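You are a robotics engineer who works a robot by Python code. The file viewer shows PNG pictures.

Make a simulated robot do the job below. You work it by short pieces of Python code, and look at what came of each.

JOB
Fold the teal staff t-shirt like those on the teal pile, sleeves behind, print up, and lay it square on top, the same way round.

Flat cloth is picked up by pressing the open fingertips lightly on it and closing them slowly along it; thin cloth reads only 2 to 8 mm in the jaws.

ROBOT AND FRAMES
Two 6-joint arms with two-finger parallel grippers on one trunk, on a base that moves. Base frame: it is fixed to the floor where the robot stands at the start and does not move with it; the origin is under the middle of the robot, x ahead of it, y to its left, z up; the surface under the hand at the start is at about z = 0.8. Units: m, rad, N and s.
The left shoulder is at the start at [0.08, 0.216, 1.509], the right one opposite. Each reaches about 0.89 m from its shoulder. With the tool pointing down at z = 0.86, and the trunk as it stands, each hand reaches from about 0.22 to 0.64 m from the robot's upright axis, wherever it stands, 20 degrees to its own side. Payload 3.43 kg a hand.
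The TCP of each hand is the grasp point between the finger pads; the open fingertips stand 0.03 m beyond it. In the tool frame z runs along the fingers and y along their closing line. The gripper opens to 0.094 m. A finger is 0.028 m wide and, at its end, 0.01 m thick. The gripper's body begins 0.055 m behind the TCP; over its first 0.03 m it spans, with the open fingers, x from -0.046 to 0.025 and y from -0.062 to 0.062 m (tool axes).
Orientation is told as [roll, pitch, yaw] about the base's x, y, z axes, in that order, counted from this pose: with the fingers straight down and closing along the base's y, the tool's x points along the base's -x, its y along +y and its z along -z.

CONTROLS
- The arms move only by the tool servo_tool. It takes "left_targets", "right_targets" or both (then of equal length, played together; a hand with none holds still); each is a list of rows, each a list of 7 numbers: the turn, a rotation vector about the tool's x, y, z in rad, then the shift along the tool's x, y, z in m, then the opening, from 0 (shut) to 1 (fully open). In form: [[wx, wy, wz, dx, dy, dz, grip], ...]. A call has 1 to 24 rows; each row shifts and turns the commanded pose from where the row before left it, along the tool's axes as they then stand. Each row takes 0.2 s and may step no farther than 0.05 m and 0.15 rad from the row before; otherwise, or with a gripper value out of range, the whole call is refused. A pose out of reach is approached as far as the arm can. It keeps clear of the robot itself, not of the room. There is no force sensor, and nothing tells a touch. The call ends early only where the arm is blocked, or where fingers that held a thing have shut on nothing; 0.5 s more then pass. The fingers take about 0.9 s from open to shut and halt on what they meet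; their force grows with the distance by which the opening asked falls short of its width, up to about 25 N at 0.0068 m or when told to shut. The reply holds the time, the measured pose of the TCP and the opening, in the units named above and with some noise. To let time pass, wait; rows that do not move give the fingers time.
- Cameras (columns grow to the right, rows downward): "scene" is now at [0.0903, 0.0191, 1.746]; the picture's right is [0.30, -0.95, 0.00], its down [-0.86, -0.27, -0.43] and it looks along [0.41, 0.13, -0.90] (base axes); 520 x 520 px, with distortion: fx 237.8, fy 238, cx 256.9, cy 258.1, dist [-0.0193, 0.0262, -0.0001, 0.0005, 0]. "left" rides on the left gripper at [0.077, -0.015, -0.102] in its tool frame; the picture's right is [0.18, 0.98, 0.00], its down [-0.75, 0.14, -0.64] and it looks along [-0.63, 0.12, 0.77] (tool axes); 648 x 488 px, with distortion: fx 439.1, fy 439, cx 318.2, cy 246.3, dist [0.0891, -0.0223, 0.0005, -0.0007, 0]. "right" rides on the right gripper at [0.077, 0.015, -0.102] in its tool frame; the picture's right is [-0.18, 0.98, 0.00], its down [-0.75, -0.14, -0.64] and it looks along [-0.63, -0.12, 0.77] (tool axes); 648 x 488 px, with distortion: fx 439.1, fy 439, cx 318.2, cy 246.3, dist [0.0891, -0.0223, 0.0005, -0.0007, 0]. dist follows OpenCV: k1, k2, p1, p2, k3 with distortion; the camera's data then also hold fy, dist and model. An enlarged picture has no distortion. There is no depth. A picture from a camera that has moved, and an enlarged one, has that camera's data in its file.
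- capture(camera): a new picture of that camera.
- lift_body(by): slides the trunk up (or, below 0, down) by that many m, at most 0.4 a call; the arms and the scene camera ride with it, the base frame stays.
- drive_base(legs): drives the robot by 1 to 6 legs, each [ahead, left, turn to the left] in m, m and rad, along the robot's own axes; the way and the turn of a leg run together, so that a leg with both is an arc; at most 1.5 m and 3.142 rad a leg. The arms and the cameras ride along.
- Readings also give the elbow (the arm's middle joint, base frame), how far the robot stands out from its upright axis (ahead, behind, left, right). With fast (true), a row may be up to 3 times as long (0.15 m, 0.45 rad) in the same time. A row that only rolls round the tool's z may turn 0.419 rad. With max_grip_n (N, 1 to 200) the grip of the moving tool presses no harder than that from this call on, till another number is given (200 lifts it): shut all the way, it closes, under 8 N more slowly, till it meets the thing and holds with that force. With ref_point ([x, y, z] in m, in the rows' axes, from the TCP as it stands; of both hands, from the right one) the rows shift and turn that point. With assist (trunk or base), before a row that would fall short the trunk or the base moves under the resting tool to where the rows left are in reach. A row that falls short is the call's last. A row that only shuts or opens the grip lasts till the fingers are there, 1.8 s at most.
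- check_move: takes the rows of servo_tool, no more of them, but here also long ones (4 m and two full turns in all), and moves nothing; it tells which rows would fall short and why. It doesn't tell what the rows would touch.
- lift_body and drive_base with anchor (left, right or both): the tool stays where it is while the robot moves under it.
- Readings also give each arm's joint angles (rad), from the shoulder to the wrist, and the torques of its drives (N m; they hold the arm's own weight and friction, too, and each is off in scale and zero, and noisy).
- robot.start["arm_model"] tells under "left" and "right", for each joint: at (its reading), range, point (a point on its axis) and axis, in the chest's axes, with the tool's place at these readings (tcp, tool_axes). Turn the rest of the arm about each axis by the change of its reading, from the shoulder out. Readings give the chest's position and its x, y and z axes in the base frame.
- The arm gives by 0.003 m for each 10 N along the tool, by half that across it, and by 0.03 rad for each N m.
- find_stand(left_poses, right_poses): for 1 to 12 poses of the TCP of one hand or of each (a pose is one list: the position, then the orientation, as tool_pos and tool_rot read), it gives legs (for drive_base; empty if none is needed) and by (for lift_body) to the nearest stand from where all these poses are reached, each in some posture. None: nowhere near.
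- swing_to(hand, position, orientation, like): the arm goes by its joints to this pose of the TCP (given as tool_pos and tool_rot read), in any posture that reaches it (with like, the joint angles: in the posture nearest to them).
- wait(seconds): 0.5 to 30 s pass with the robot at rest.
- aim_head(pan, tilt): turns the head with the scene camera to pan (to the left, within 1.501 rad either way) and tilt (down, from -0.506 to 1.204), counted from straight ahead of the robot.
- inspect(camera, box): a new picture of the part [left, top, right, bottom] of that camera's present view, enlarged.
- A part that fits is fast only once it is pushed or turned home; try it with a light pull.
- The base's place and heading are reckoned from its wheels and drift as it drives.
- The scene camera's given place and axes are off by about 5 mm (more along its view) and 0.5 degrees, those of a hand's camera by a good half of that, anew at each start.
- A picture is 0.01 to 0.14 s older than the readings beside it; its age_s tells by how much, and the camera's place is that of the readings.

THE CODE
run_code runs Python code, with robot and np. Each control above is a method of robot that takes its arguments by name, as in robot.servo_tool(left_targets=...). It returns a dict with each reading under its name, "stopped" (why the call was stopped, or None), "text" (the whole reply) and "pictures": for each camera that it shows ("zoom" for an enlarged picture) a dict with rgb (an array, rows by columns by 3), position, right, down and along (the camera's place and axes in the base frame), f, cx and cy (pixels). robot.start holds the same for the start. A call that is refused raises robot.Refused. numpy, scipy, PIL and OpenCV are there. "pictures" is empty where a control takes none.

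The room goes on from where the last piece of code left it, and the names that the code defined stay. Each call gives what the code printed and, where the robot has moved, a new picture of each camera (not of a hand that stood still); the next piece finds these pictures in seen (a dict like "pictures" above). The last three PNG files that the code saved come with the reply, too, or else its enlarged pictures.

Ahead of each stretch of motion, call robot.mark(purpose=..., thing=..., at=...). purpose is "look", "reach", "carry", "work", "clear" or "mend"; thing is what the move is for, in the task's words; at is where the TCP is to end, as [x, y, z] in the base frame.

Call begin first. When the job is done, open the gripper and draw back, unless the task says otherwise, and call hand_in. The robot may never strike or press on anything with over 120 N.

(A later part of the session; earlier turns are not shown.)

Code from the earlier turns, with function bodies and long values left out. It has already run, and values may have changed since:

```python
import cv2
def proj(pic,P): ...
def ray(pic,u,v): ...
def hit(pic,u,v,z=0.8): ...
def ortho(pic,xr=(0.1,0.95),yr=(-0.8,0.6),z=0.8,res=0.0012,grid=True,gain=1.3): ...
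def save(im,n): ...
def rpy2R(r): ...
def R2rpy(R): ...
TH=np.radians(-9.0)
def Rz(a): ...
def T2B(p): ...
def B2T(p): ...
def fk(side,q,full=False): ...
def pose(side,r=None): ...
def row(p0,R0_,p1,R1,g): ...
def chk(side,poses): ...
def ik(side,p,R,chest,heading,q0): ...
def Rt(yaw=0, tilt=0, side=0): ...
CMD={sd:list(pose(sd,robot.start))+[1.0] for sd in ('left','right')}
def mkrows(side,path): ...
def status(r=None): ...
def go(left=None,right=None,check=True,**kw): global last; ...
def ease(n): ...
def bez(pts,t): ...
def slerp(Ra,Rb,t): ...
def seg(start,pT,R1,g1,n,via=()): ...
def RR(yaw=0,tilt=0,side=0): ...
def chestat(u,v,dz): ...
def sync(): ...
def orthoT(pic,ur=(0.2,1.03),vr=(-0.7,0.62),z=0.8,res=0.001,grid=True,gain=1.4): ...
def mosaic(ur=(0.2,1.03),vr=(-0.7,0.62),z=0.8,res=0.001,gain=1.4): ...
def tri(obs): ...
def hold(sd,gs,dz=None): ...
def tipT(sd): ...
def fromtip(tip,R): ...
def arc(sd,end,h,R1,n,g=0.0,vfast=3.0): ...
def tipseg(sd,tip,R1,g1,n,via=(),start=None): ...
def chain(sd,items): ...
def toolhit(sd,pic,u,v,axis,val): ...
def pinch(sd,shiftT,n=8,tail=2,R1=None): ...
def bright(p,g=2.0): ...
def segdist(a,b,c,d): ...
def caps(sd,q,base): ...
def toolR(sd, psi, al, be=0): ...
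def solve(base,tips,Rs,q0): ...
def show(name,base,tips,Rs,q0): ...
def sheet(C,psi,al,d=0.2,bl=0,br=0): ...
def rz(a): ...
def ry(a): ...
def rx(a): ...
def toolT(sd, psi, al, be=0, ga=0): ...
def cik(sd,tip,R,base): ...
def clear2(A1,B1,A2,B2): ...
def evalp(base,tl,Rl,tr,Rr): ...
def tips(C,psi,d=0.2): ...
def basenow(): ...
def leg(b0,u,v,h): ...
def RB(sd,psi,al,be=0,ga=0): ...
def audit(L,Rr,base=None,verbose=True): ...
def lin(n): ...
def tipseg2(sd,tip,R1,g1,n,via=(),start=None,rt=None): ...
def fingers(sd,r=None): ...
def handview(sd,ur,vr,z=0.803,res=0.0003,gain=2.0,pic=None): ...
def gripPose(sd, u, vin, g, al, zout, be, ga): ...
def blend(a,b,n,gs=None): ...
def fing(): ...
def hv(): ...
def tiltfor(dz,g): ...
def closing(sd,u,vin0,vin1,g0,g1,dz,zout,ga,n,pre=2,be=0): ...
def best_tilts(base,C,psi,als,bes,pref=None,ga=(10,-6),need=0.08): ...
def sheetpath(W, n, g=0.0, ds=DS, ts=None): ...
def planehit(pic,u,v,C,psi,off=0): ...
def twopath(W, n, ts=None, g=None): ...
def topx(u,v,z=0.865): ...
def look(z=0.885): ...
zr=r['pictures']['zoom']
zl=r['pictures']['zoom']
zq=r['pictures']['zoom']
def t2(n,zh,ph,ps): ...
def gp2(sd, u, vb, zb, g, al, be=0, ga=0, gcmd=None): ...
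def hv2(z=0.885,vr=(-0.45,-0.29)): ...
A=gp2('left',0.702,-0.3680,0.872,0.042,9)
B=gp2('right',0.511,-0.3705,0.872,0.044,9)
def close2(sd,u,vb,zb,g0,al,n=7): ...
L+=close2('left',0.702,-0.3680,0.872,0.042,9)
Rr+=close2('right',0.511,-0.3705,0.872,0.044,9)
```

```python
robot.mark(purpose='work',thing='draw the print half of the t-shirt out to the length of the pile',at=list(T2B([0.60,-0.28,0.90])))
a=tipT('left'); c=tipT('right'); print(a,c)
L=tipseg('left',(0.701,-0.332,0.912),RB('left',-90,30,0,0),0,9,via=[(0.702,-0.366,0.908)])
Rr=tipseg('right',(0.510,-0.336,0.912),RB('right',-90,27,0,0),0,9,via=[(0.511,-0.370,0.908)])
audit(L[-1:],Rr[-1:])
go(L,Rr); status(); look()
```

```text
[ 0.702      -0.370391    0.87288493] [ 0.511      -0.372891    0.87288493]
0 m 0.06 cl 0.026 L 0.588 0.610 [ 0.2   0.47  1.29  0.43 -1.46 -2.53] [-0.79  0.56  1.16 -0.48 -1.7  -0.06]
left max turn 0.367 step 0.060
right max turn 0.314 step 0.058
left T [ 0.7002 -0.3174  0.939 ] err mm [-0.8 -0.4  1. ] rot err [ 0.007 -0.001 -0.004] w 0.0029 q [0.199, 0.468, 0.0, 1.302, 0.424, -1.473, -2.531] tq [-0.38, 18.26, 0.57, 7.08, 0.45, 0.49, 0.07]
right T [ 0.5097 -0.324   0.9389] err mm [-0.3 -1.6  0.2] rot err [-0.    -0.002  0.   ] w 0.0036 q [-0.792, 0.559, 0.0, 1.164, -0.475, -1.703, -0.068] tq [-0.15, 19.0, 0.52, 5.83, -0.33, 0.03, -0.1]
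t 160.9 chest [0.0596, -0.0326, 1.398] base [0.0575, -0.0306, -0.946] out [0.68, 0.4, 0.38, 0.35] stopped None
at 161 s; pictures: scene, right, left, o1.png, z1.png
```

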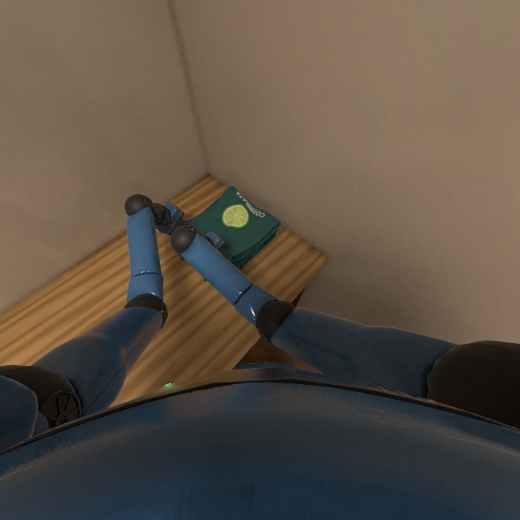

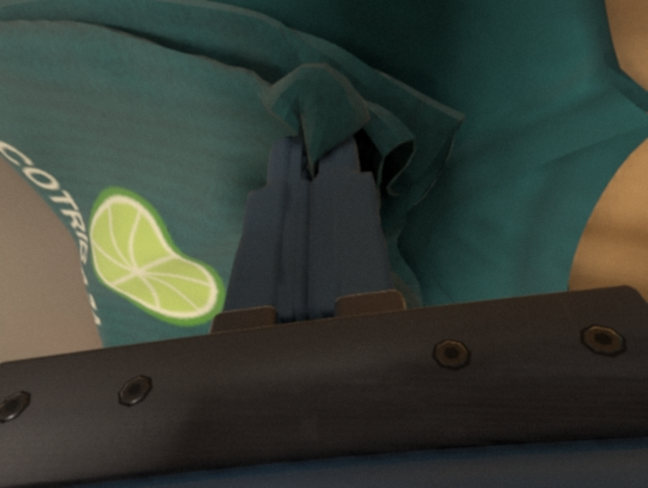

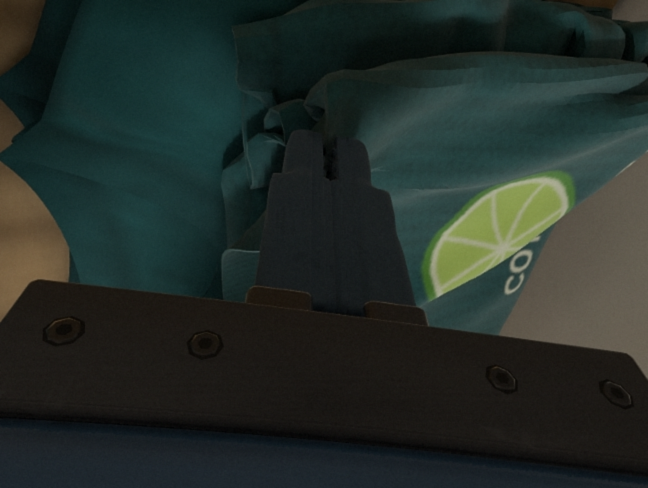

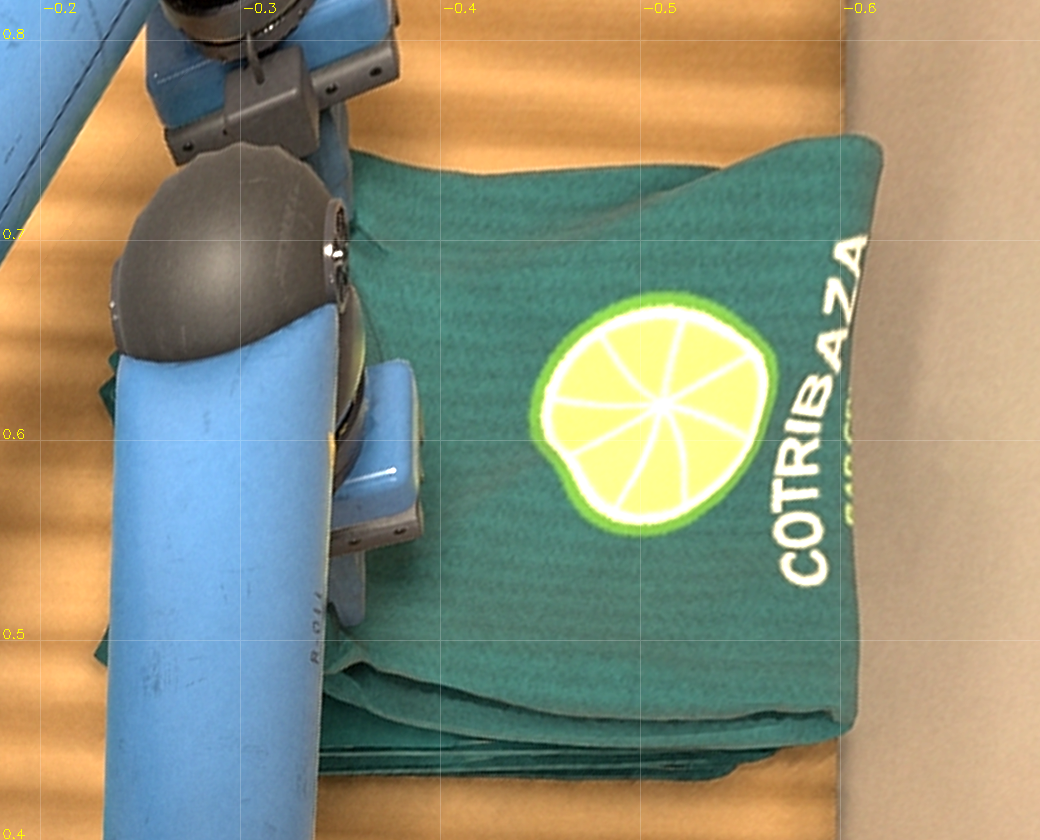

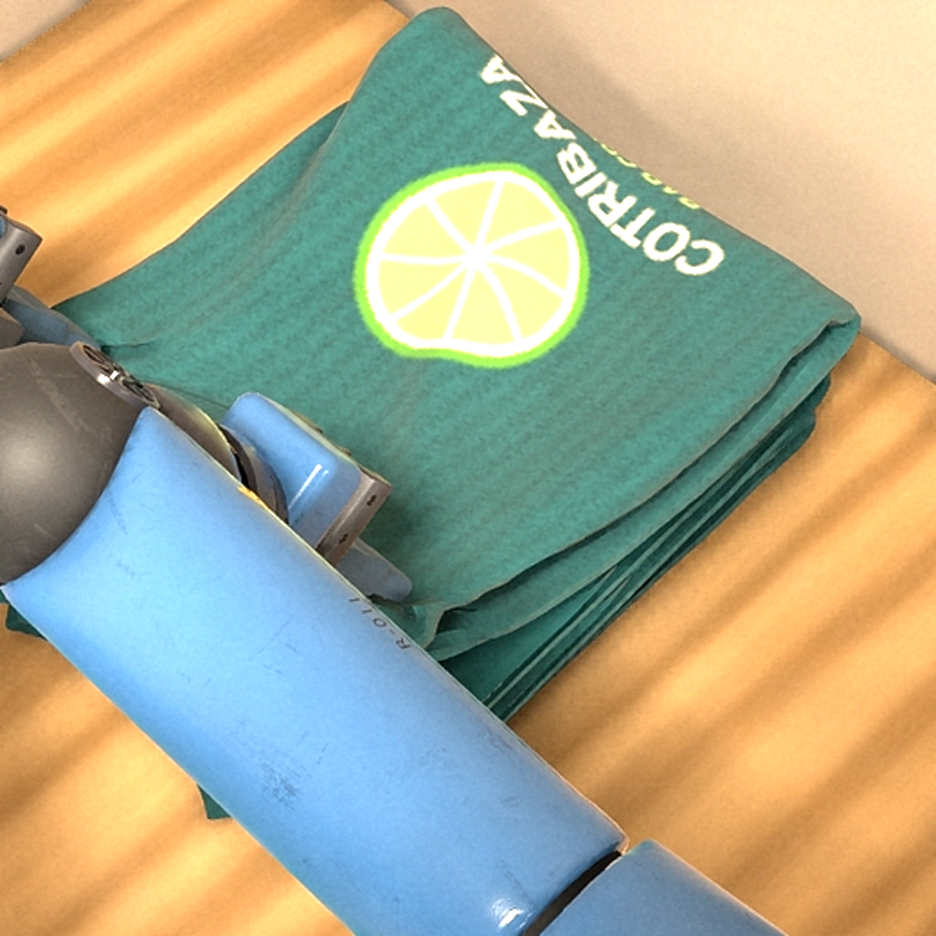

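```python
L=tipseg('left',(0.703,-0.281,0.893),RB('left',-90,40,0,8),0,9,via=[(0.702,-0.305,0.908)])
Rr=tipseg('right',(0.504,-0.298,0.893),RB('right',-90,28,0,-4),0,9,via=[(0.507,-0.315,0.908)])
audit(L[-1:],Rr[-1:])
go(L,Rr); status(); look()
```

```text
0 m 0.16 cl 0.047 L 0.576 0.615 [ 0.35  0.34  1.36  0.63 -1.4  -2.58] [-0.87  0.54  1.12 -0.49 -1.69  0.1 ]
left max turn 0.223 step 0.060
right max turn 0.072 step 0.043
left T [ 0.7028 -0.2615  0.9165] err mm [-0.2  0.2  0.5] rot err [-0.002 -0.002 -0.001] w 0.0029 q [0.354, 0.335, 0.0, 1.368, 0.634, -1.4, -2.578] tq [-0.48, 16.8, 0.59, 7.4, 0.67, 0.41, 0.11]
right T [ 0.5042 -0.2858  0.9197] err mm [ 0.2 -1.9  0.2] rot err [0.003 0.001 0.001] w 0.0036 q [-0.869, 0.546, 0.0, 1.119, -0.489, -1.691, 0.091] tq [-0.19, 19.4, -0.45, 6.12, -0.33, -0.07, -0.12]
t 163.4 chest [0.0596, -0.0323, 1.398] base [0.0575, -0.0306, -0.946] out [0.65, 0.4, 0.44, 0.35] stopped None
at 165 s; pictures: scene, right, left, o1.png, z1.png
```

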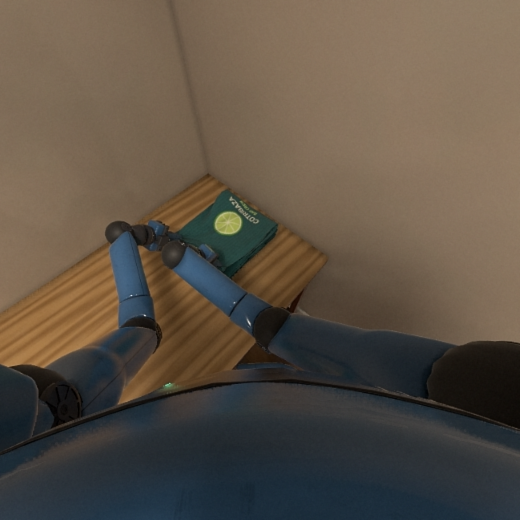

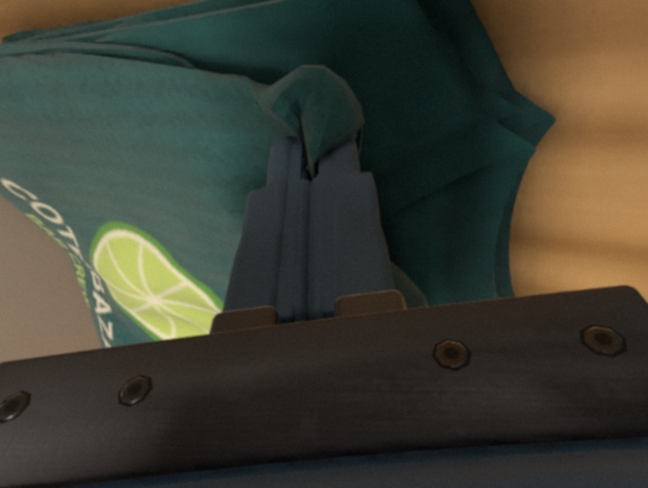

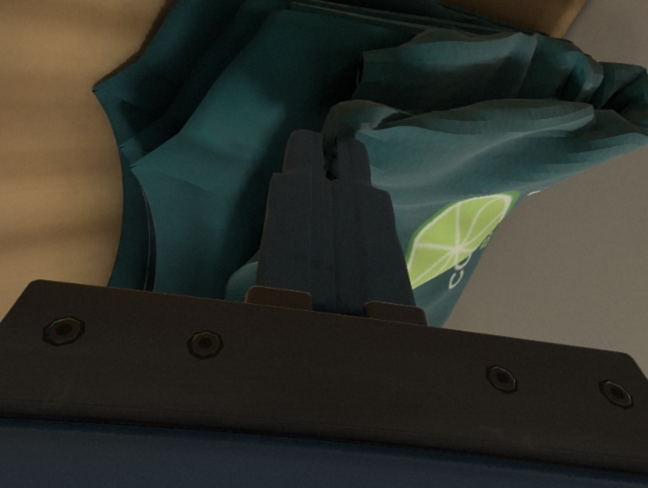

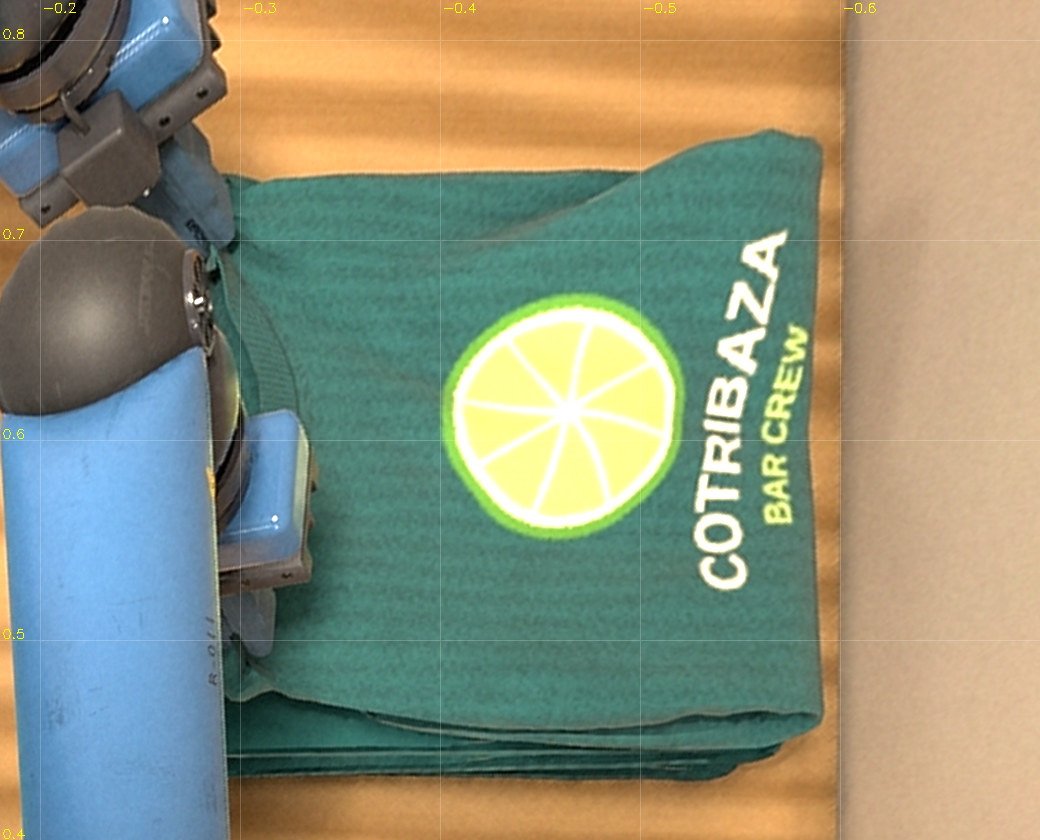

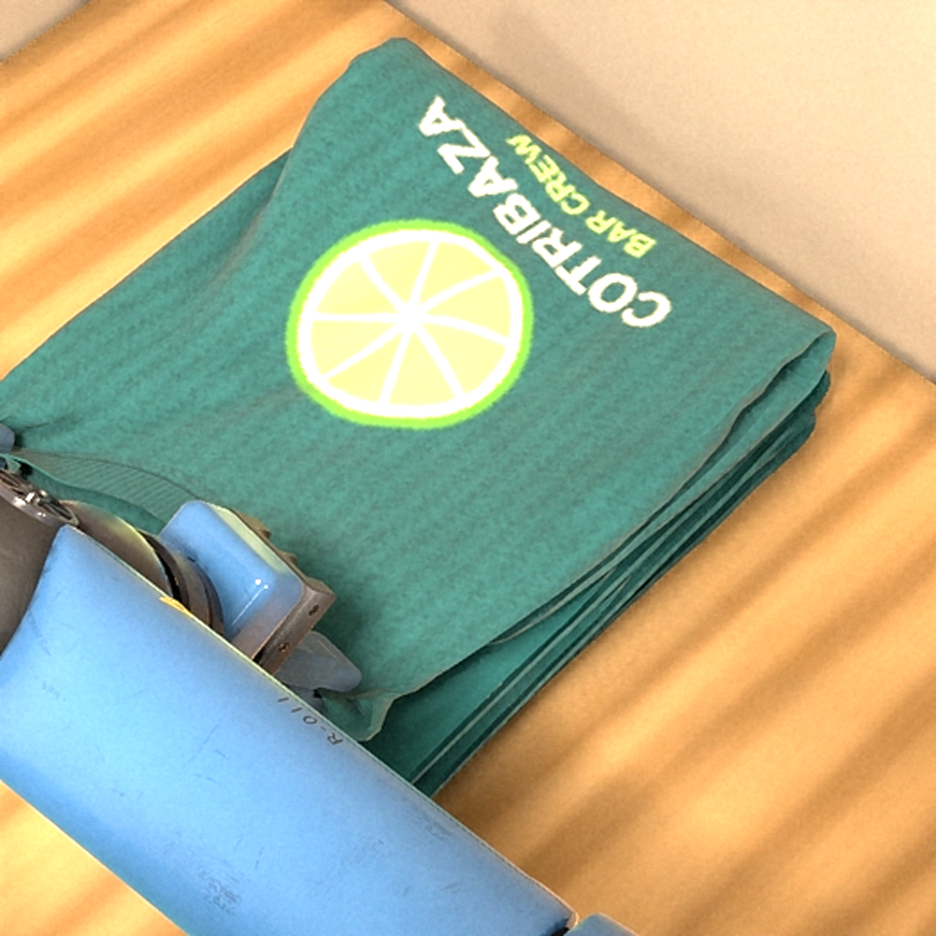

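```python
S7=dict(seen)
zl=robot.inspect(camera='left',box=[330,0,648,240])['pictures']['zoom']; save(cv2.resize(bright(zl,3.5),None,fx=1.5,fy=1.5,interpolation=cv2.INTER_CUBIC),'z3.png')
zr=robot.inspect(camera='right',box=[0,130,300,355])['pictures']['zoom']; save(cv2.resize(bright(zr,2.2),None,fx=1.5,fy=1.5,interpolation=cv2.INTER_CUBIC),'z2.png')
sc=S7['scene']
def tp(u,v,z=0.885): return proj(sc,T2B([u,v,z]))
print('lime',tri([(S7['left'],455,245),(S7['right'],153,296),(sc,*tp(0.6145,-0.464))]))
print('C',tri([(S7['right'],14,190),(sc,*tp(0.533,-0.541))]))
print('Z',tri([(S7['right'],107,335),(sc,*tp(0.672,-0.553))]))
```

```text
lime (array([ 0.61147875, -0.46137185,  0.89105598]), [array([-0. ,  0.4]), array([ 0.4, -1. ]), array([-0.1, -0.2])])
C (array([ 0.53311617, -0.53956986,  0.88758363]), [array([-0.8, -2. ]), array([-0.3, -0.2])])
Z (array([ 0.66096964, -0.53967143,  0.90503031]), [array([-2.4, -3.4]), array([-0.8, -0.2])])
at 168 s; pictures: z3.png, z2.png
```

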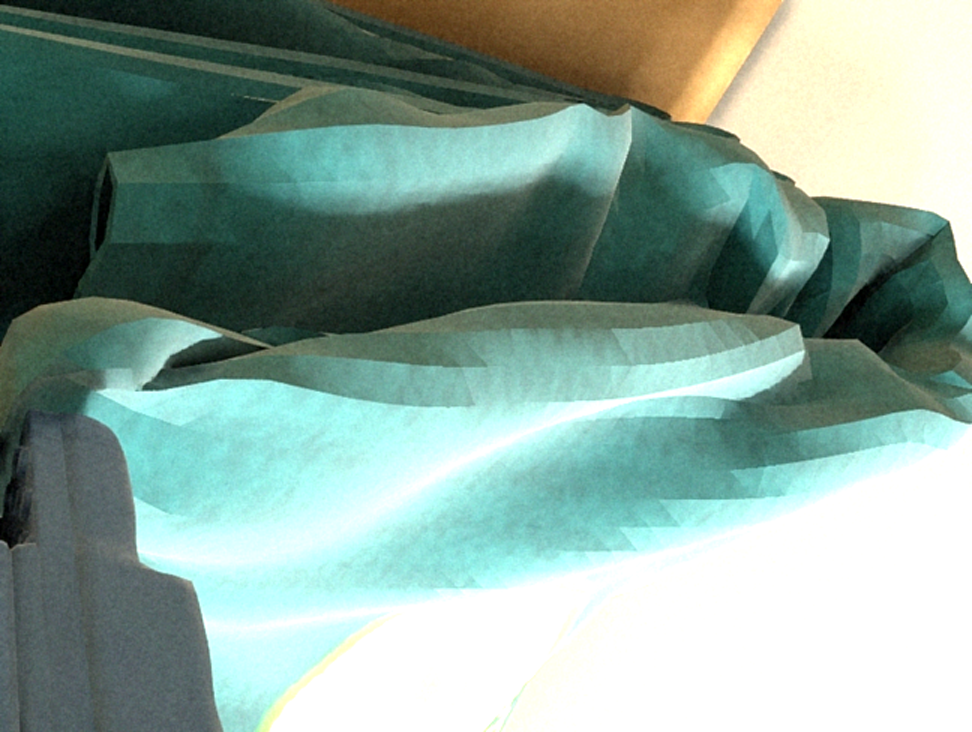

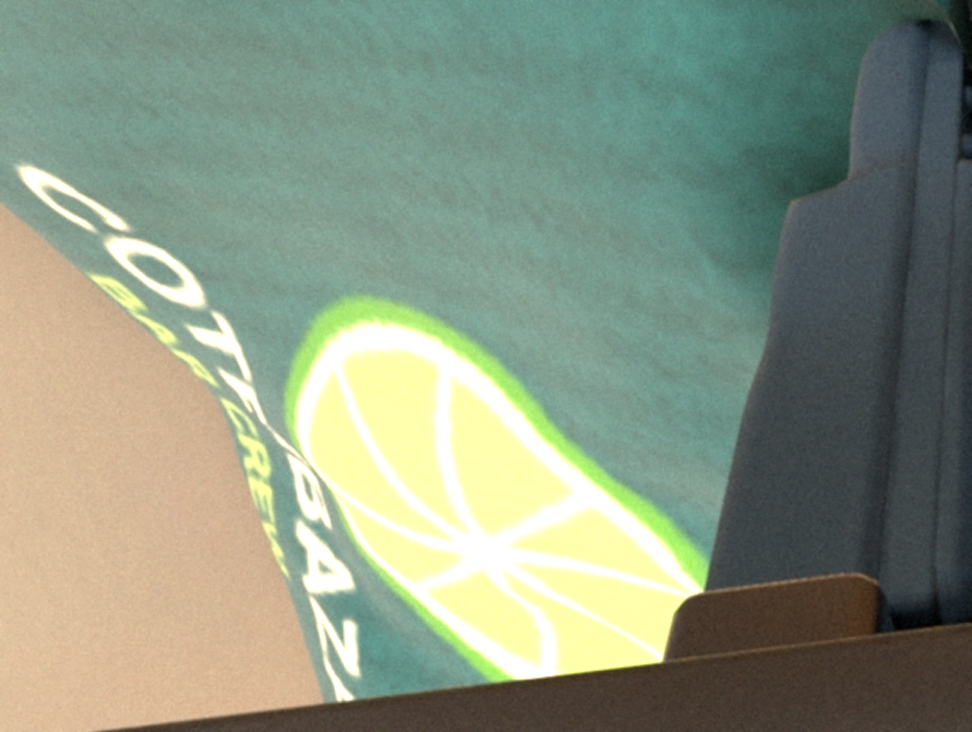

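```python
robot.mark(purpose='carry',thing='lay the shoulders of the t-shirt down on the pile',at=list(T2B([0.60,-0.275,0.895])))
RLr=RB('left',-90,44,0,10); RRr=RB('right',-90,34,0,-8)
go(tipseg('left',(0.703,-0.283,0.874),RLr,0,5),tipseg('right',(0.503,-0.295,0.874),RRr,0,5)); status()
robot.mark(purpose='clear',thing='shoulders of the t-shirt',at=list(T2B([0.60,-0.21,0.93])))
L=chain('left',[((0.703,-0.282,0.875),RLr,0.22,4),((0.707,-0.228,0.900),RB('left',-90,38,0,10),0.3,8,[(0.706,-0.255,0.873),(0.707,-0.238,0.874)])])
Rr=chain('right',[((0.503,-0.294,0.875),RRr,0.22,4),((0.497,-0.236,0.900),RB('right',-90,26,0,-8),0.3,8,[(0.500,-0.265,0.873),(0.498,-0.246,0.874)])])
audit(L[-4:],Rr[-4:])
go(L,Rr); status(); look()
```

```text
left T [ 0.7028 -0.2622  0.897 ] err mm [-0.2 -0.   1.4] rot err [ 0.004 -0.001 -0.006] w 0.0029 q [0.372, 0.33, 0.0, 1.288, 0.712, -1.325, -2.628] tq [0.22, 15.46, 0.41, 7.39, 0.69, 0.38, 0.13]
right T [ 0.5025 -0.2798  0.8996] err mm [-0.5 -1.6  0.7] rot err [ 0.002 -0.007  0.003] w 0.0036 q [-0.915, 0.552, 0.0, 1.014, -0.588, -1.627, 0.246] tq [-0.54, 19.29, -0.26, 5.58, -0.32, -0.18, -0.03]
t 169.6 chest [0.0594, -0.0323, 1.3981] base [0.0575, -0.0306, -0.946] out [0.65, 0.4, 0.45, 0.35] stopped None
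0 m 0.05 cl 0.026 L 0.573 0.623 [ 0.43  0.3   1.38  0.65 -1.43 -2.62] [-0.97  0.55  1.07 -0.5  -1.7   0.27]
1 m 0.06 cl 0.027 L 0.567 0.619 [ 0.44  0.3   1.41  0.64 -1.46 -2.61] [-0.97  0.55  1.1  -0.48 -1.72  0.26]
2 m 0.07 cl 0.028 L 0.562 0.614 [ 0.44  0.3   1.43  0.63 -1.49 -2.59] [-0.97  0.55  1.13 -0.46 -1.75  0.26]
3 m 0.07 cl 0.030 L 0.557 0.611 [ 0.44  0.3   1.46  0.62 -1.51 -2.58] [-0.97  0.54  1.15 -0.45 -1.77  0.25]
left max turn 0.069 step 0.042
right max turn 0.092 step 0.044
left T [ 0.7064 -0.2095  0.9249] err mm [-0.6  0.1  1.3] rot err [-0.004 -0.001  0.002] w 0.0268 q [0.449, 0.295, 0.0, 1.468, 0.621, -1.513, -2.578] tq [-0.21, 15.05, 0.6, 7.12, 0.82, 0.38, 0.02]
right T [ 0.4967 -0.2239  0.9276] err mm [-0.3 -1.1  0.6] rot err [-0.003 -0.003 -0.003] w 0.0276 q [-0.974, 0.545, 0.0, 1.157, -0.459, -1.765, 0.25] tq [-0.79, 19.01, -0.23, 5.97, -0.31, 0.06, -0.08]
t 177.6 chest [0.0594, -0.0321, 1.398] base [0.0575, -0.0306, -0.946] out [0.62, 0.4, 0.48, 0.35] stopped None
at 178 s; pictures: scene, right, left, o1.png, z1.png
```

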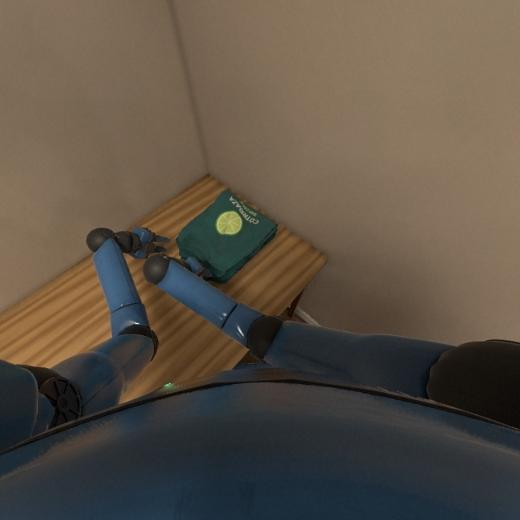

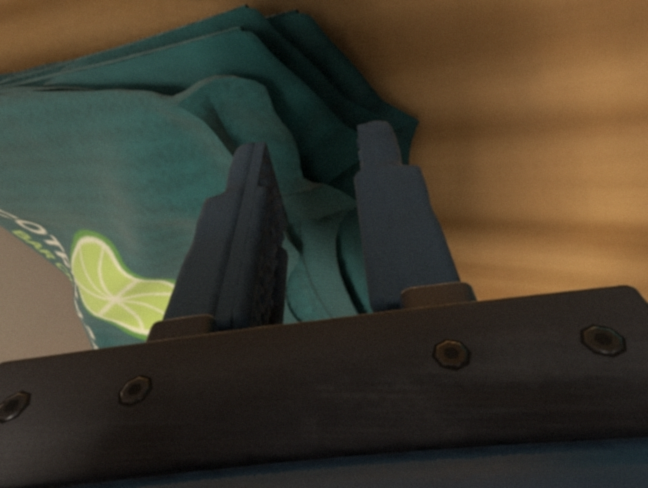

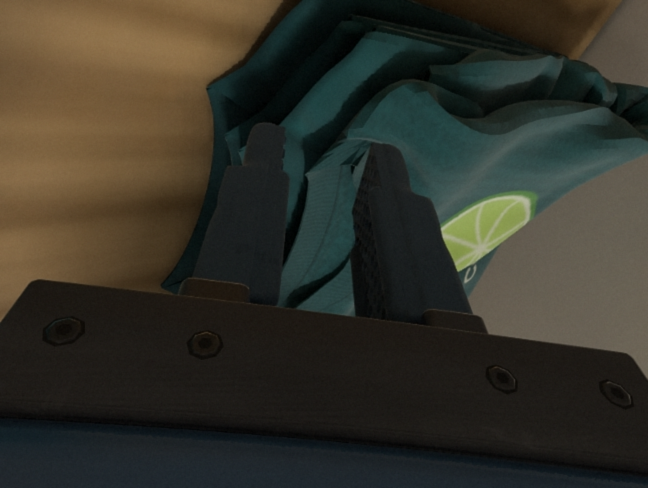

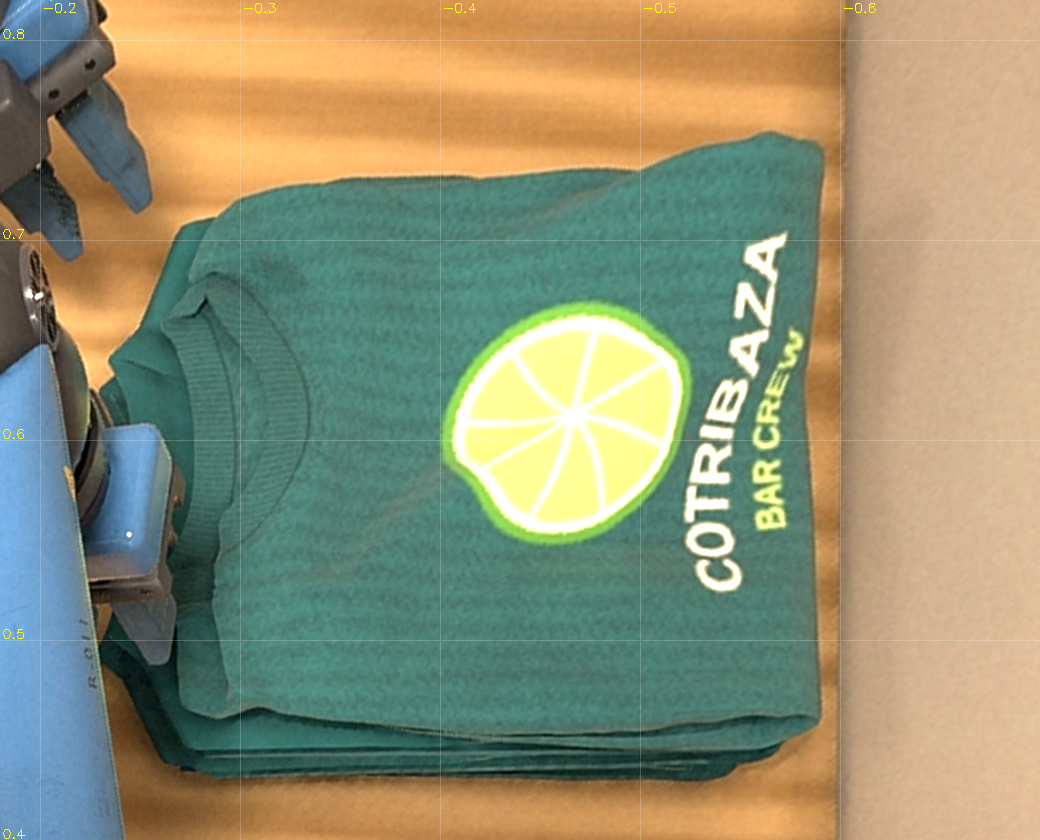

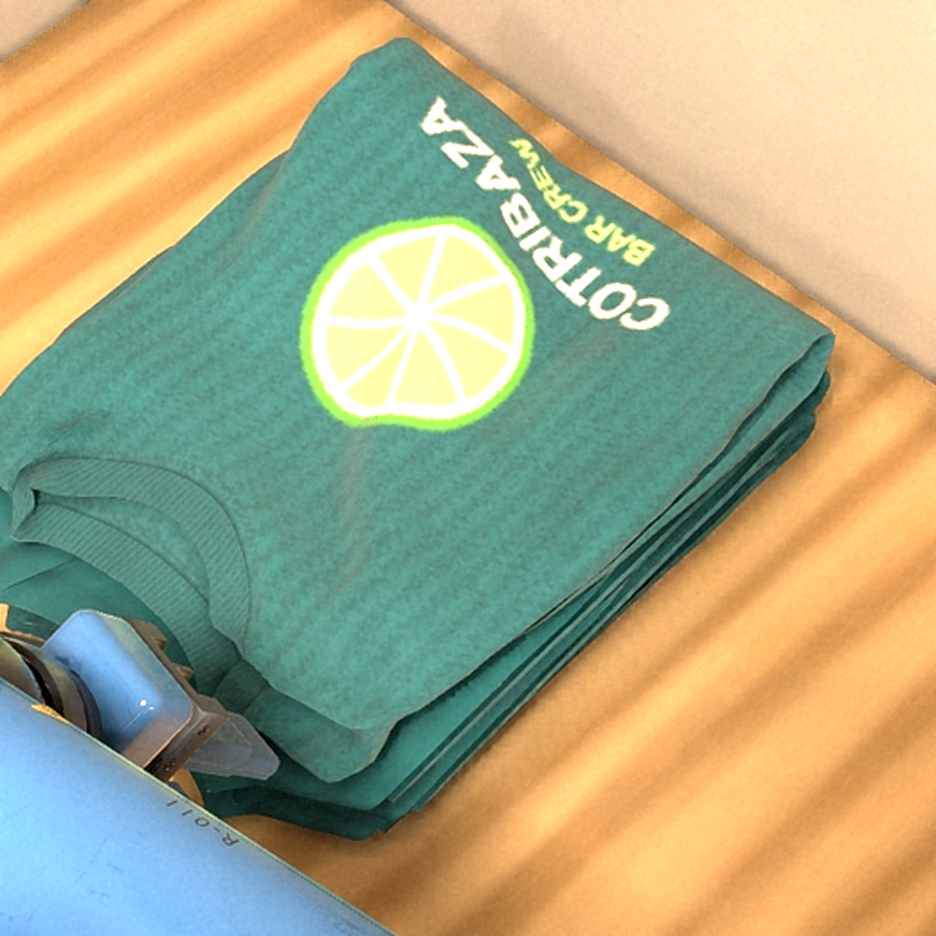

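```python
robot.mark(purpose='work',thing='pat down the raised corner of the t-shirt fold',at=list(T2B([0.70,-0.545,0.893])))
RLq=RB('left',-68,48,0,0); RRq=RB('right',-75,35,0,0)
L=tipseg2('left',(0.706,-0.562,1.025),RLq,0.0,14,via=[(0.72,-0.30,1.0)])
Rr=tipseg2('right',(0.345,-0.35,1.045),RRq,1.0,14,via=[(0.43,-0.24,1.0)])
audit(L[::3]+L[-1:],Rr[::3]+Rr[-1:])
go(L,Rr)
last=robot.lift_body(by=-0.07)
for sd in CMD: CMD[sd][0]=CMD[sd][0]+[0,0,-0.07]
status(); look()
```

```text
0 m 0.07 cl 0.029 L 0.552 0.601 [ 0.43  0.3   1.48  0.62 -1.5  -2.55] [-0.98  0.52  1.22 -0.47 -1.79  0.21]
1 m 0.07 cl 0.033 L 0.539 0.557 [ 0.36  0.32  1.55  0.59 -1.46 -2.42] [-0.99  0.43  1.46 -0.53 -1.91  0.05]
2 m -0.04 cl 0.045 L 0.544 0.497 [ 0.21  0.4   1.52  0.51 -1.38 -2.25] [-0.97  0.34  1.74 -0.6  -2.02 -0.16]
3 m -0.10 cl 0.043 L 0.578 0.436 [ 0.04  0.55  1.35  0.4  -1.22 -2.08] [-0.92  0.24  1.98 -0.66 -2.08 -0.39]
4 m -0.09 cl 0.048 L 0.625 0.389 [-0.09  0.73  1.06  0.29 -1.01 -1.95] [-0.84  0.16  2.15 -0.69 -2.07 -0.59]
5 m -0.08 cl 0.050 L 0.637 0.379 [-0.12  0.77  0.97  0.25 -0.94 -1.91] [-0.82  0.14  2.19 -0.69 -2.06 -0.65]
left max turn 0.071 step 0.104
right max turn 0.090 step 0.065
CHECK right hand would fall short: row 8, 9, 10 (row 8: joint 5 at its end (1 is at the shoulder); short by 0.023 m and 0.035 rad; the last pose is in reach with the trunk moved by 0.05 m; with assist the robot looks for a place from which the rows are in reach)
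Traceback (most recent call last):
  File "code72", line 7, in <module>
    go(L,Rr)
    ~~^^^^^^
  File "code5", line 37, in go
    print('CHECK',c['text']); raise RuntimeError('would fall short')
                              ^^^^^^^^^^^^^^^^^^^^^^^^^^^^^^^^^^^^^^
RuntimeError: would fall short
at 178 s; pictures: scene
```

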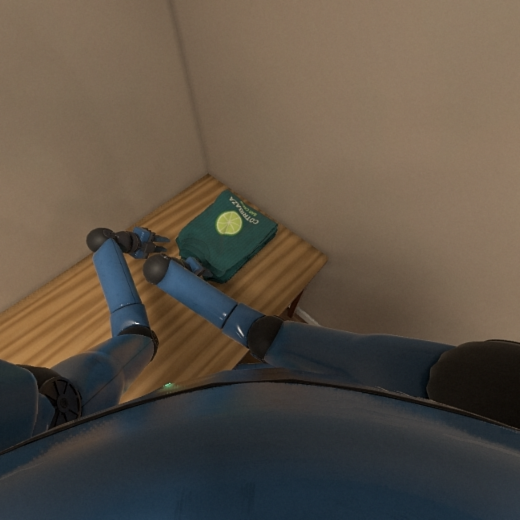

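```python
RRq=RB('right',-50,42,0,0)
Rr=tipseg2('right',(0.36,-0.35,1.02),RRq,1.0,14,via=[(0.44,-0.25,0.97)])
audit(L[::3]+L[-1:],Rr[::3]+Rr[-1:])
go(L,Rr)
last=robot.lift_body(by=-0.07)
for sd in CMD: CMD[sd][0]=CMD[sd][0]+[0,0,-0.07]
status(); look()
```

```text
0 m 0.07 cl 0.029 L 0.552 0.600 [ 0.43  0.3   1.48  0.62 -1.5  -2.55] [-0.98  0.51  1.22 -0.48 -1.78  0.18]
1 m 0.08 cl 0.031 L 0.539 0.553 [ 0.36  0.32  1.55  0.59 -1.46 -2.42] [-1.    0.39  1.48 -0.56 -1.82 -0.04]
2 m 0.12 cl 0.038 L 0.544 0.489 [ 0.21  0.4   1.52  0.51 -1.38 -2.25] [-0.98  0.25  1.77 -0.61 -1.84 -0.3 ]
3 m 0.18 cl 0.051 L 0.578 0.422 [ 0.04  0.55  1.35  0.4  -1.22 -2.08] [-0.92  0.1   2.04 -0.62 -1.8  -0.57]
4 m 0.25 cl 0.081 L 0.625 0.368 [-0.09  0.73  1.06  0.29 -1.01 -1.95] [-0.83 -0.02  2.23 -0.57 -1.71 -0.83]
5 m 0.19 cl 0.090 L 0.637 0.356 [-0.12  0.77  0.97  0.25 -0.94 -1.91] [-0.79 -0.06  2.27 -0.54 -1.67 -0.9 ]
left max turn 0.071 step 0.104
right max turn 0.185 step 0.061
CHECK right hand would fall short: row 4, 5, 6 (row 4: the arm would meet the robot's body; short by 0.015 m and 0.07 rad; another posture of the arm reaches the last pose; with assist the robot looks for a place from which the rows are in reach)
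Traceback (most recent call last):
  File "code73", line 5, in <module>
    go(L,Rr)
    ~~^^^^^^
  File "code5", line 37, in go
    print('CHECK',c['text']); raise RuntimeError('would fall short')
                              ^^^^^^^^^^^^^^^^^^^^^^^^^^^^^^^^^^^^^^
RuntimeError: would fall short
at 178 s; pictures: scene
```

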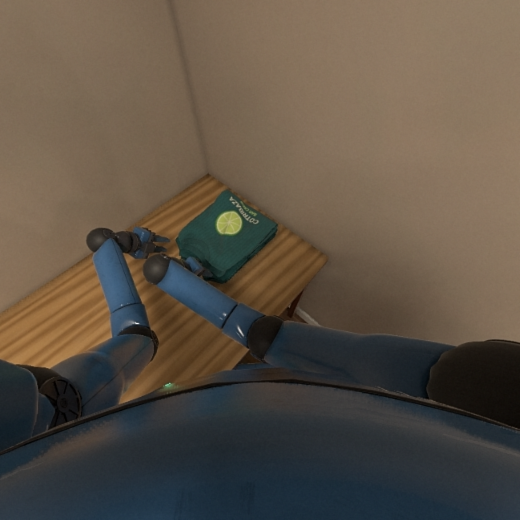

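```python
RRq=RB('right',-48,36,0,0)
Rr=tipseg2('right',(0.345,-0.44,1.02),RRq,1.0,14,via=[(0.465,-0.31,1.0)],rt=lambda s:s**1.4)
audit(L[::3]+L[-1:],Rr[::3]+Rr[-1:])
go(L,Rr)
last=robot.lift_body(by=-0.07)
for sd in CMD: CMD[sd][0]=CMD[sd][0]+[0,0,-0.07]
status(); look()
```

```text
0 m 0.10 cl 0.035 L 0.552 0.602 [ 0.43  0.3   1.48  0.62 -1.5  -2.55] [-0.96  0.53  1.21 -0.46 -1.79  0.2 ]
1 m 0.13 cl 0.057 L 0.539 0.557 [ 0.36  0.32  1.55  0.59 -1.46 -2.42] [-0.92  0.43  1.46 -0.51 -1.85 -0.03]
2 m 0.10 cl 0.088 L 0.544 0.491 [ 0.21  0.4   1.52  0.51 -1.38 -2.25] [-0.83  0.31  1.76 -0.53 -1.88 -0.36]
3 m 0.15 cl 0.124 L 0.578 0.421 [ 0.04  0.55  1.35  0.4  -1.22 -2.08] [-0.69  0.16  2.04 -0.49 -1.83 -0.72]
4 m 0.25 cl 0.156 L 0.625 0.369 [-0.09  0.73  1.06  0.29 -1.01 -1.95] [-0.5   0.03  2.23 -0.34 -1.73 -1.08]
5 m 0.19 cl 0.166 L 0.637 0.358 [-0.12  0.77  0.97  0.25 -0.94 -1.91] [-0.43 -0.    2.26 -0.28 -1.69 -1.2 ]
left max turn 0.071 step 0.104
right max turn 0.242 step 0.080
left T [ 0.6965 -0.5416  0.9756] err mm [-1.1 -0.3  0.5] rot err [ 0.004  0.001 -0.005] w 0.0 q [-0.119, 0.77, 0.0, 0.977, 0.257, -0.949, -1.913] tq [-0.24, 23.93, 0.47, 7.84, 0.4, 1.0, 0.0]
right T [ 0.3324 -0.4282  0.9747] err mm [-0.8 -1.3  0.4] rot err [-0.001 -0.005  0.   ] w 0.0917 q [-0.431, -0.002, 0.0, 2.265, -0.274, -1.681, -1.206] tq [-0.18, 8.12, -0.19, 5.22, -0.09, 0.51, -0.02]
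t 182.4 chest [0.0596, -0.0322, 1.3283] base [0.0576, -0.0306, -0.946] out [0.84, 0.4, 0.32, 0.35] stopped None
at 182 s; pictures: scene, right, left, o1.png, z1.png
```

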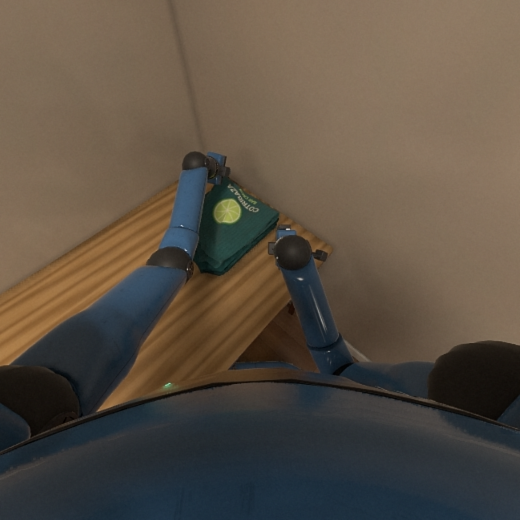

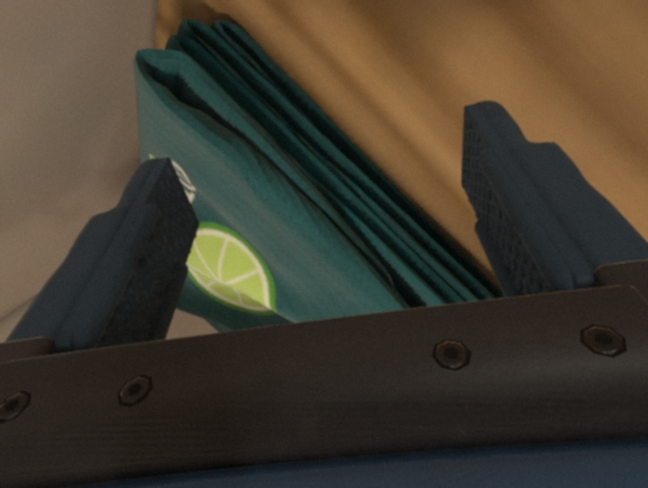

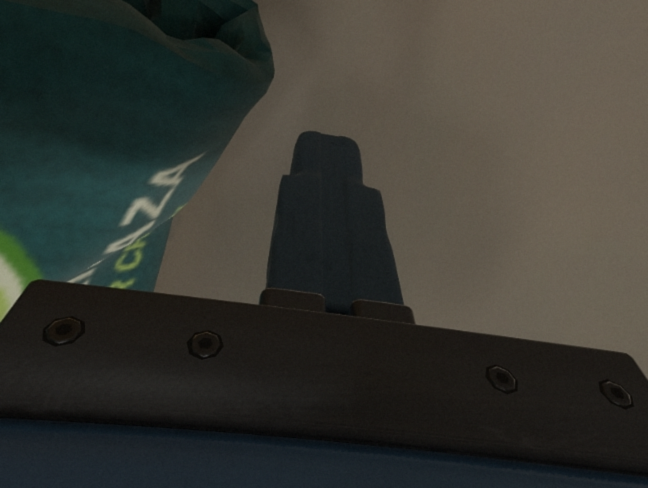

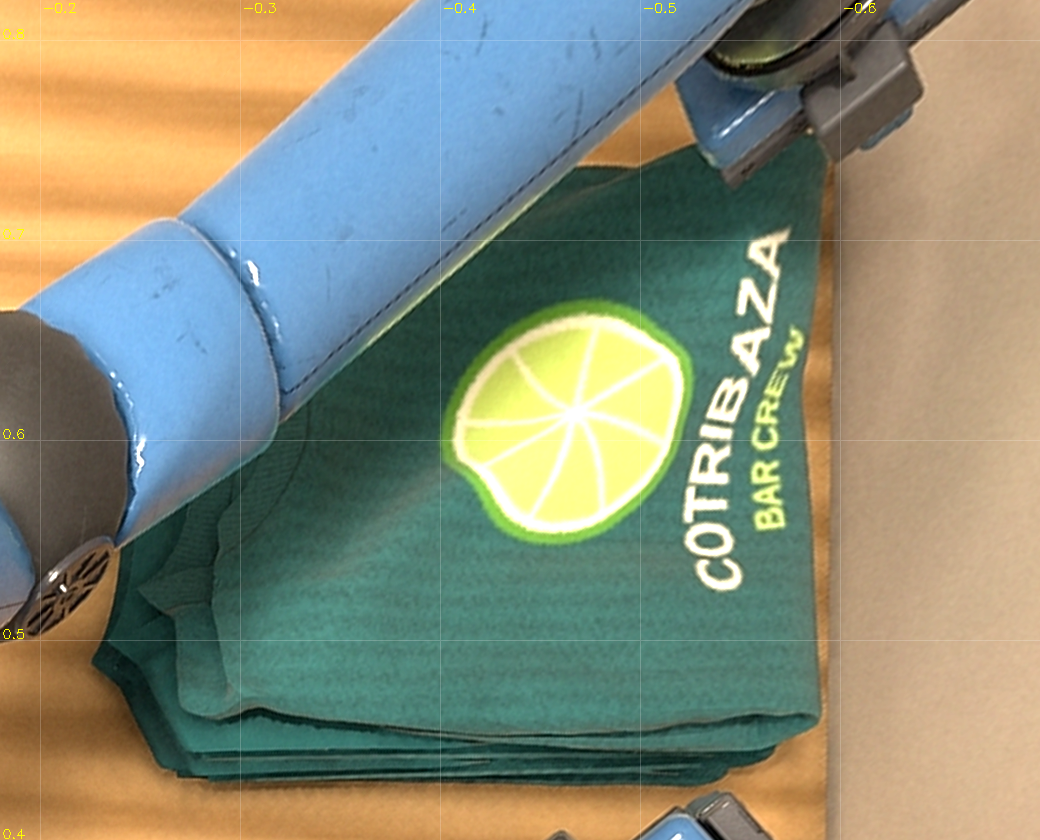

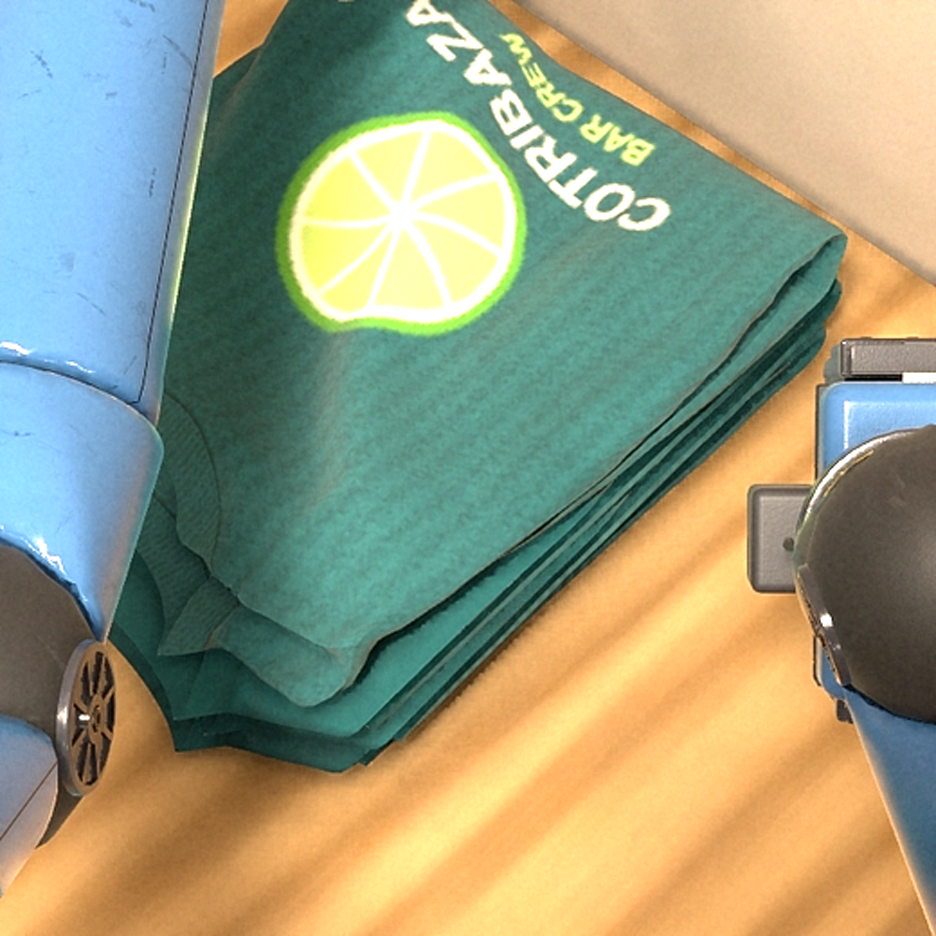

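```python
S8=dict(seen); sc=S8['scene']
print('A foot',tri([(S8['left'],205,153),(sc,*tp(0.705,-0.574))]))
print('corner',tri([(S8['left'],272,78),(S7['scene'],*proj(S7['scene'],T2B([0.745,-0.59,0.885])))]))
print('corner2',tri([(S8['left'],195,40),(S7['scene'],*proj(S7['scene'],T2B([0.754,-0.565,0.885])))]))
L=tipseg('left',(0.712,-0.560,0.874),RLq,0.0,8); audit(L[-1:],[CMD['right']])
go(L); status()
o,zs=mosaic((0.40,0.82),(-0.70,-0.18),z=0.885,res=0.0005,gain=2.0); save(o,'o1.png')
```

```text
A foot (array([ 0.68855298, -0.56033717,  0.90460114]), [array([-0.,  0.]), array([ 0., -0.])])
corner (array([ 0.72494783, -0.57408067,  0.91027552]), [array([-1.5, -0.1]), array([ 0. , -0.1])])
corner2 (array([ 0.72790239, -0.54167206,  0.91183372]), [array([18.5,  5.4]), array([-0.5,  1.3])])
0 m 0.02 cl 0.166 L 0.670 0.358 [-0.11  0.82  0.61  0.35 -0.65 -2.05] [-0.43 -0.    2.26 -0.28 -1.69 -1.2 ]
left max turn 0.000 step 0.081
right max turn 0.000 step 0.000
left T [ 0.7018 -0.5395  0.8965] err mm [-1.8 -0.1  2.4] rot err [-0.002 -0.002 -0.005] w 0.0 q [-0.108, 0.81, 0.0, 0.649, 0.349, -0.672, -2.046] tq [-0.31, 20.74, 0.55, 6.67, 0.1, 0.44, 0.09]
right T [ 0.3317 -0.428   0.9744] err mm [-1.5 -1.1  0.1] rot err [-0.001 -0.005  0.   ] w 0.0917 q [-0.431, -0.003, 0.0, 2.265, -0.274, -1.681, -1.206] tq [-0.13, 8.35, -0.19, 5.48, -0.07, 0.5, -0.03]
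t 184.4 chest [0.0589, -0.0319, 1.3284] base [0.0575, -0.0306, -0.946] out [0.85, 0.4, 0.32, 0.35] stopped None
at 185 s; pictures: scene, left, o1.png
```

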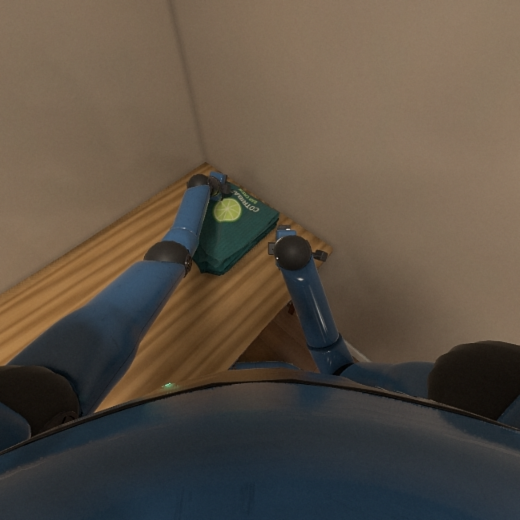

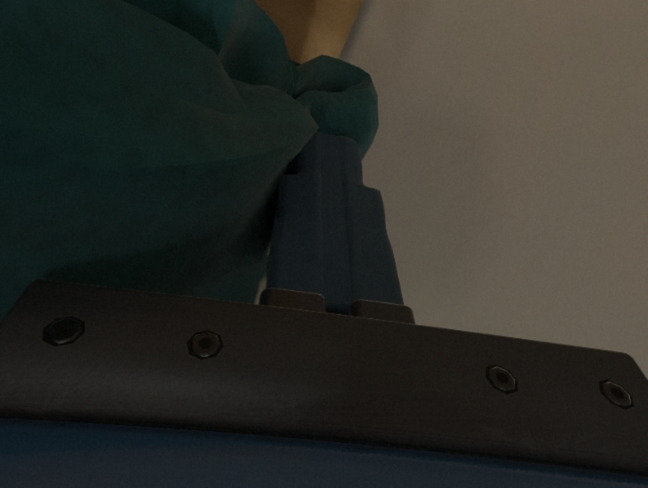

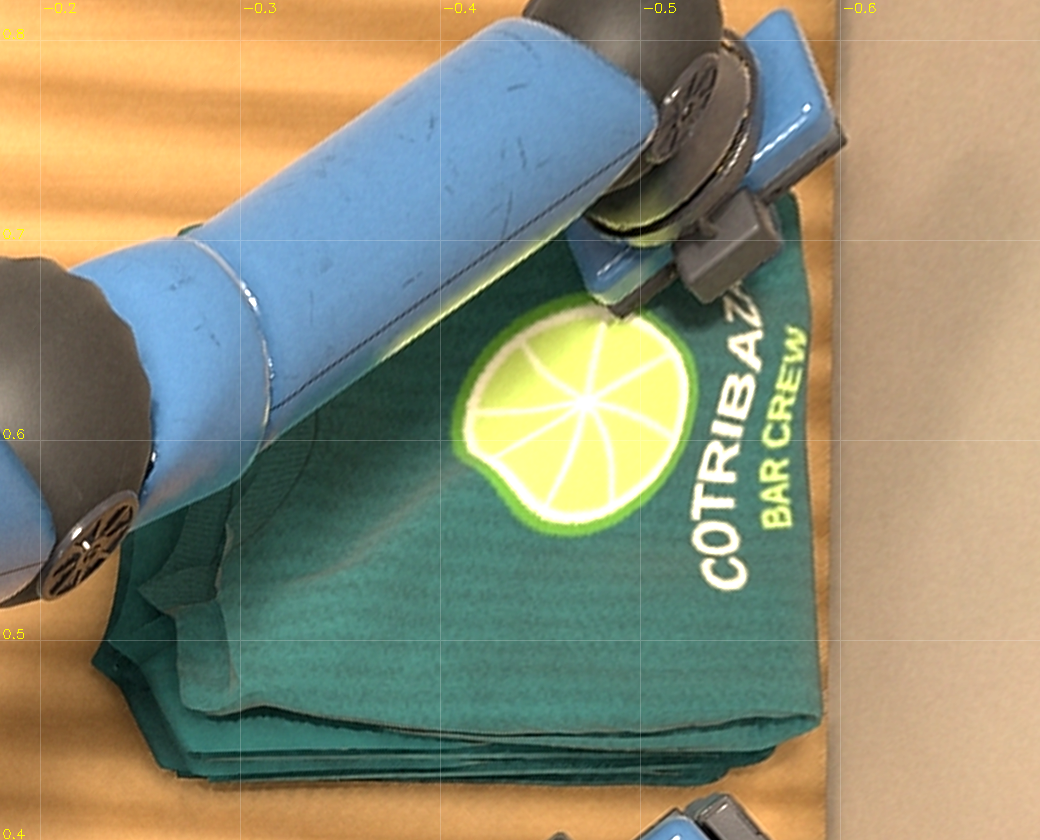

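```python
robot.mark(purpose='clear',thing='t-shirt on the pile',at=list(T2B([0.72,-0.50,0.99])))
L=tipseg('left',(0.725,-0.535,0.965),RLq,0.3,7,via=[(0.712,-0.558,0.93)])
go(L); status()
S9=dict(seen); sc=S9['scene']
o,zs=mosaic((0.40,0.82),(-0.70,-0.18),z=0.885,res=0.0005,gain=2.0); save(o,'o1.png')
save(bright(seen['left'],3),'z3.png')
```

```text
left T [ 0.7154 -0.5145  0.9859] err mm [-1.3 -0.2  0.8] rot err [ 0.006  0.001 -0.003] w 0.0281 q [-0.065, 0.742, 0.0, 1.065, 0.288, -1.021, -1.953] tq [-0.08, 23.11, 0.46, 7.5, 0.41, 0.92, 0.05]
right T [ 0.3321 -0.428   0.9742] err mm [-1.1 -1.1 -0.1] rot err [-0.001 -0.005  0.   ] w 0.0917 q [-0.431, -0.003, 0.0, 2.265, -0.274, -1.681, -1.206] tq [-0.21, 9.01, 0.16, 5.87, -0.2, 0.55, -0.05]
t 186.7 chest [0.0595, -0.0321, 1.3284] base [0.0575, -0.0306, -0.946] out [0.85, 0.4, 0.32, 0.35] stopped None
at 187 s; pictures: scene, left, o1.png, z3.png
```

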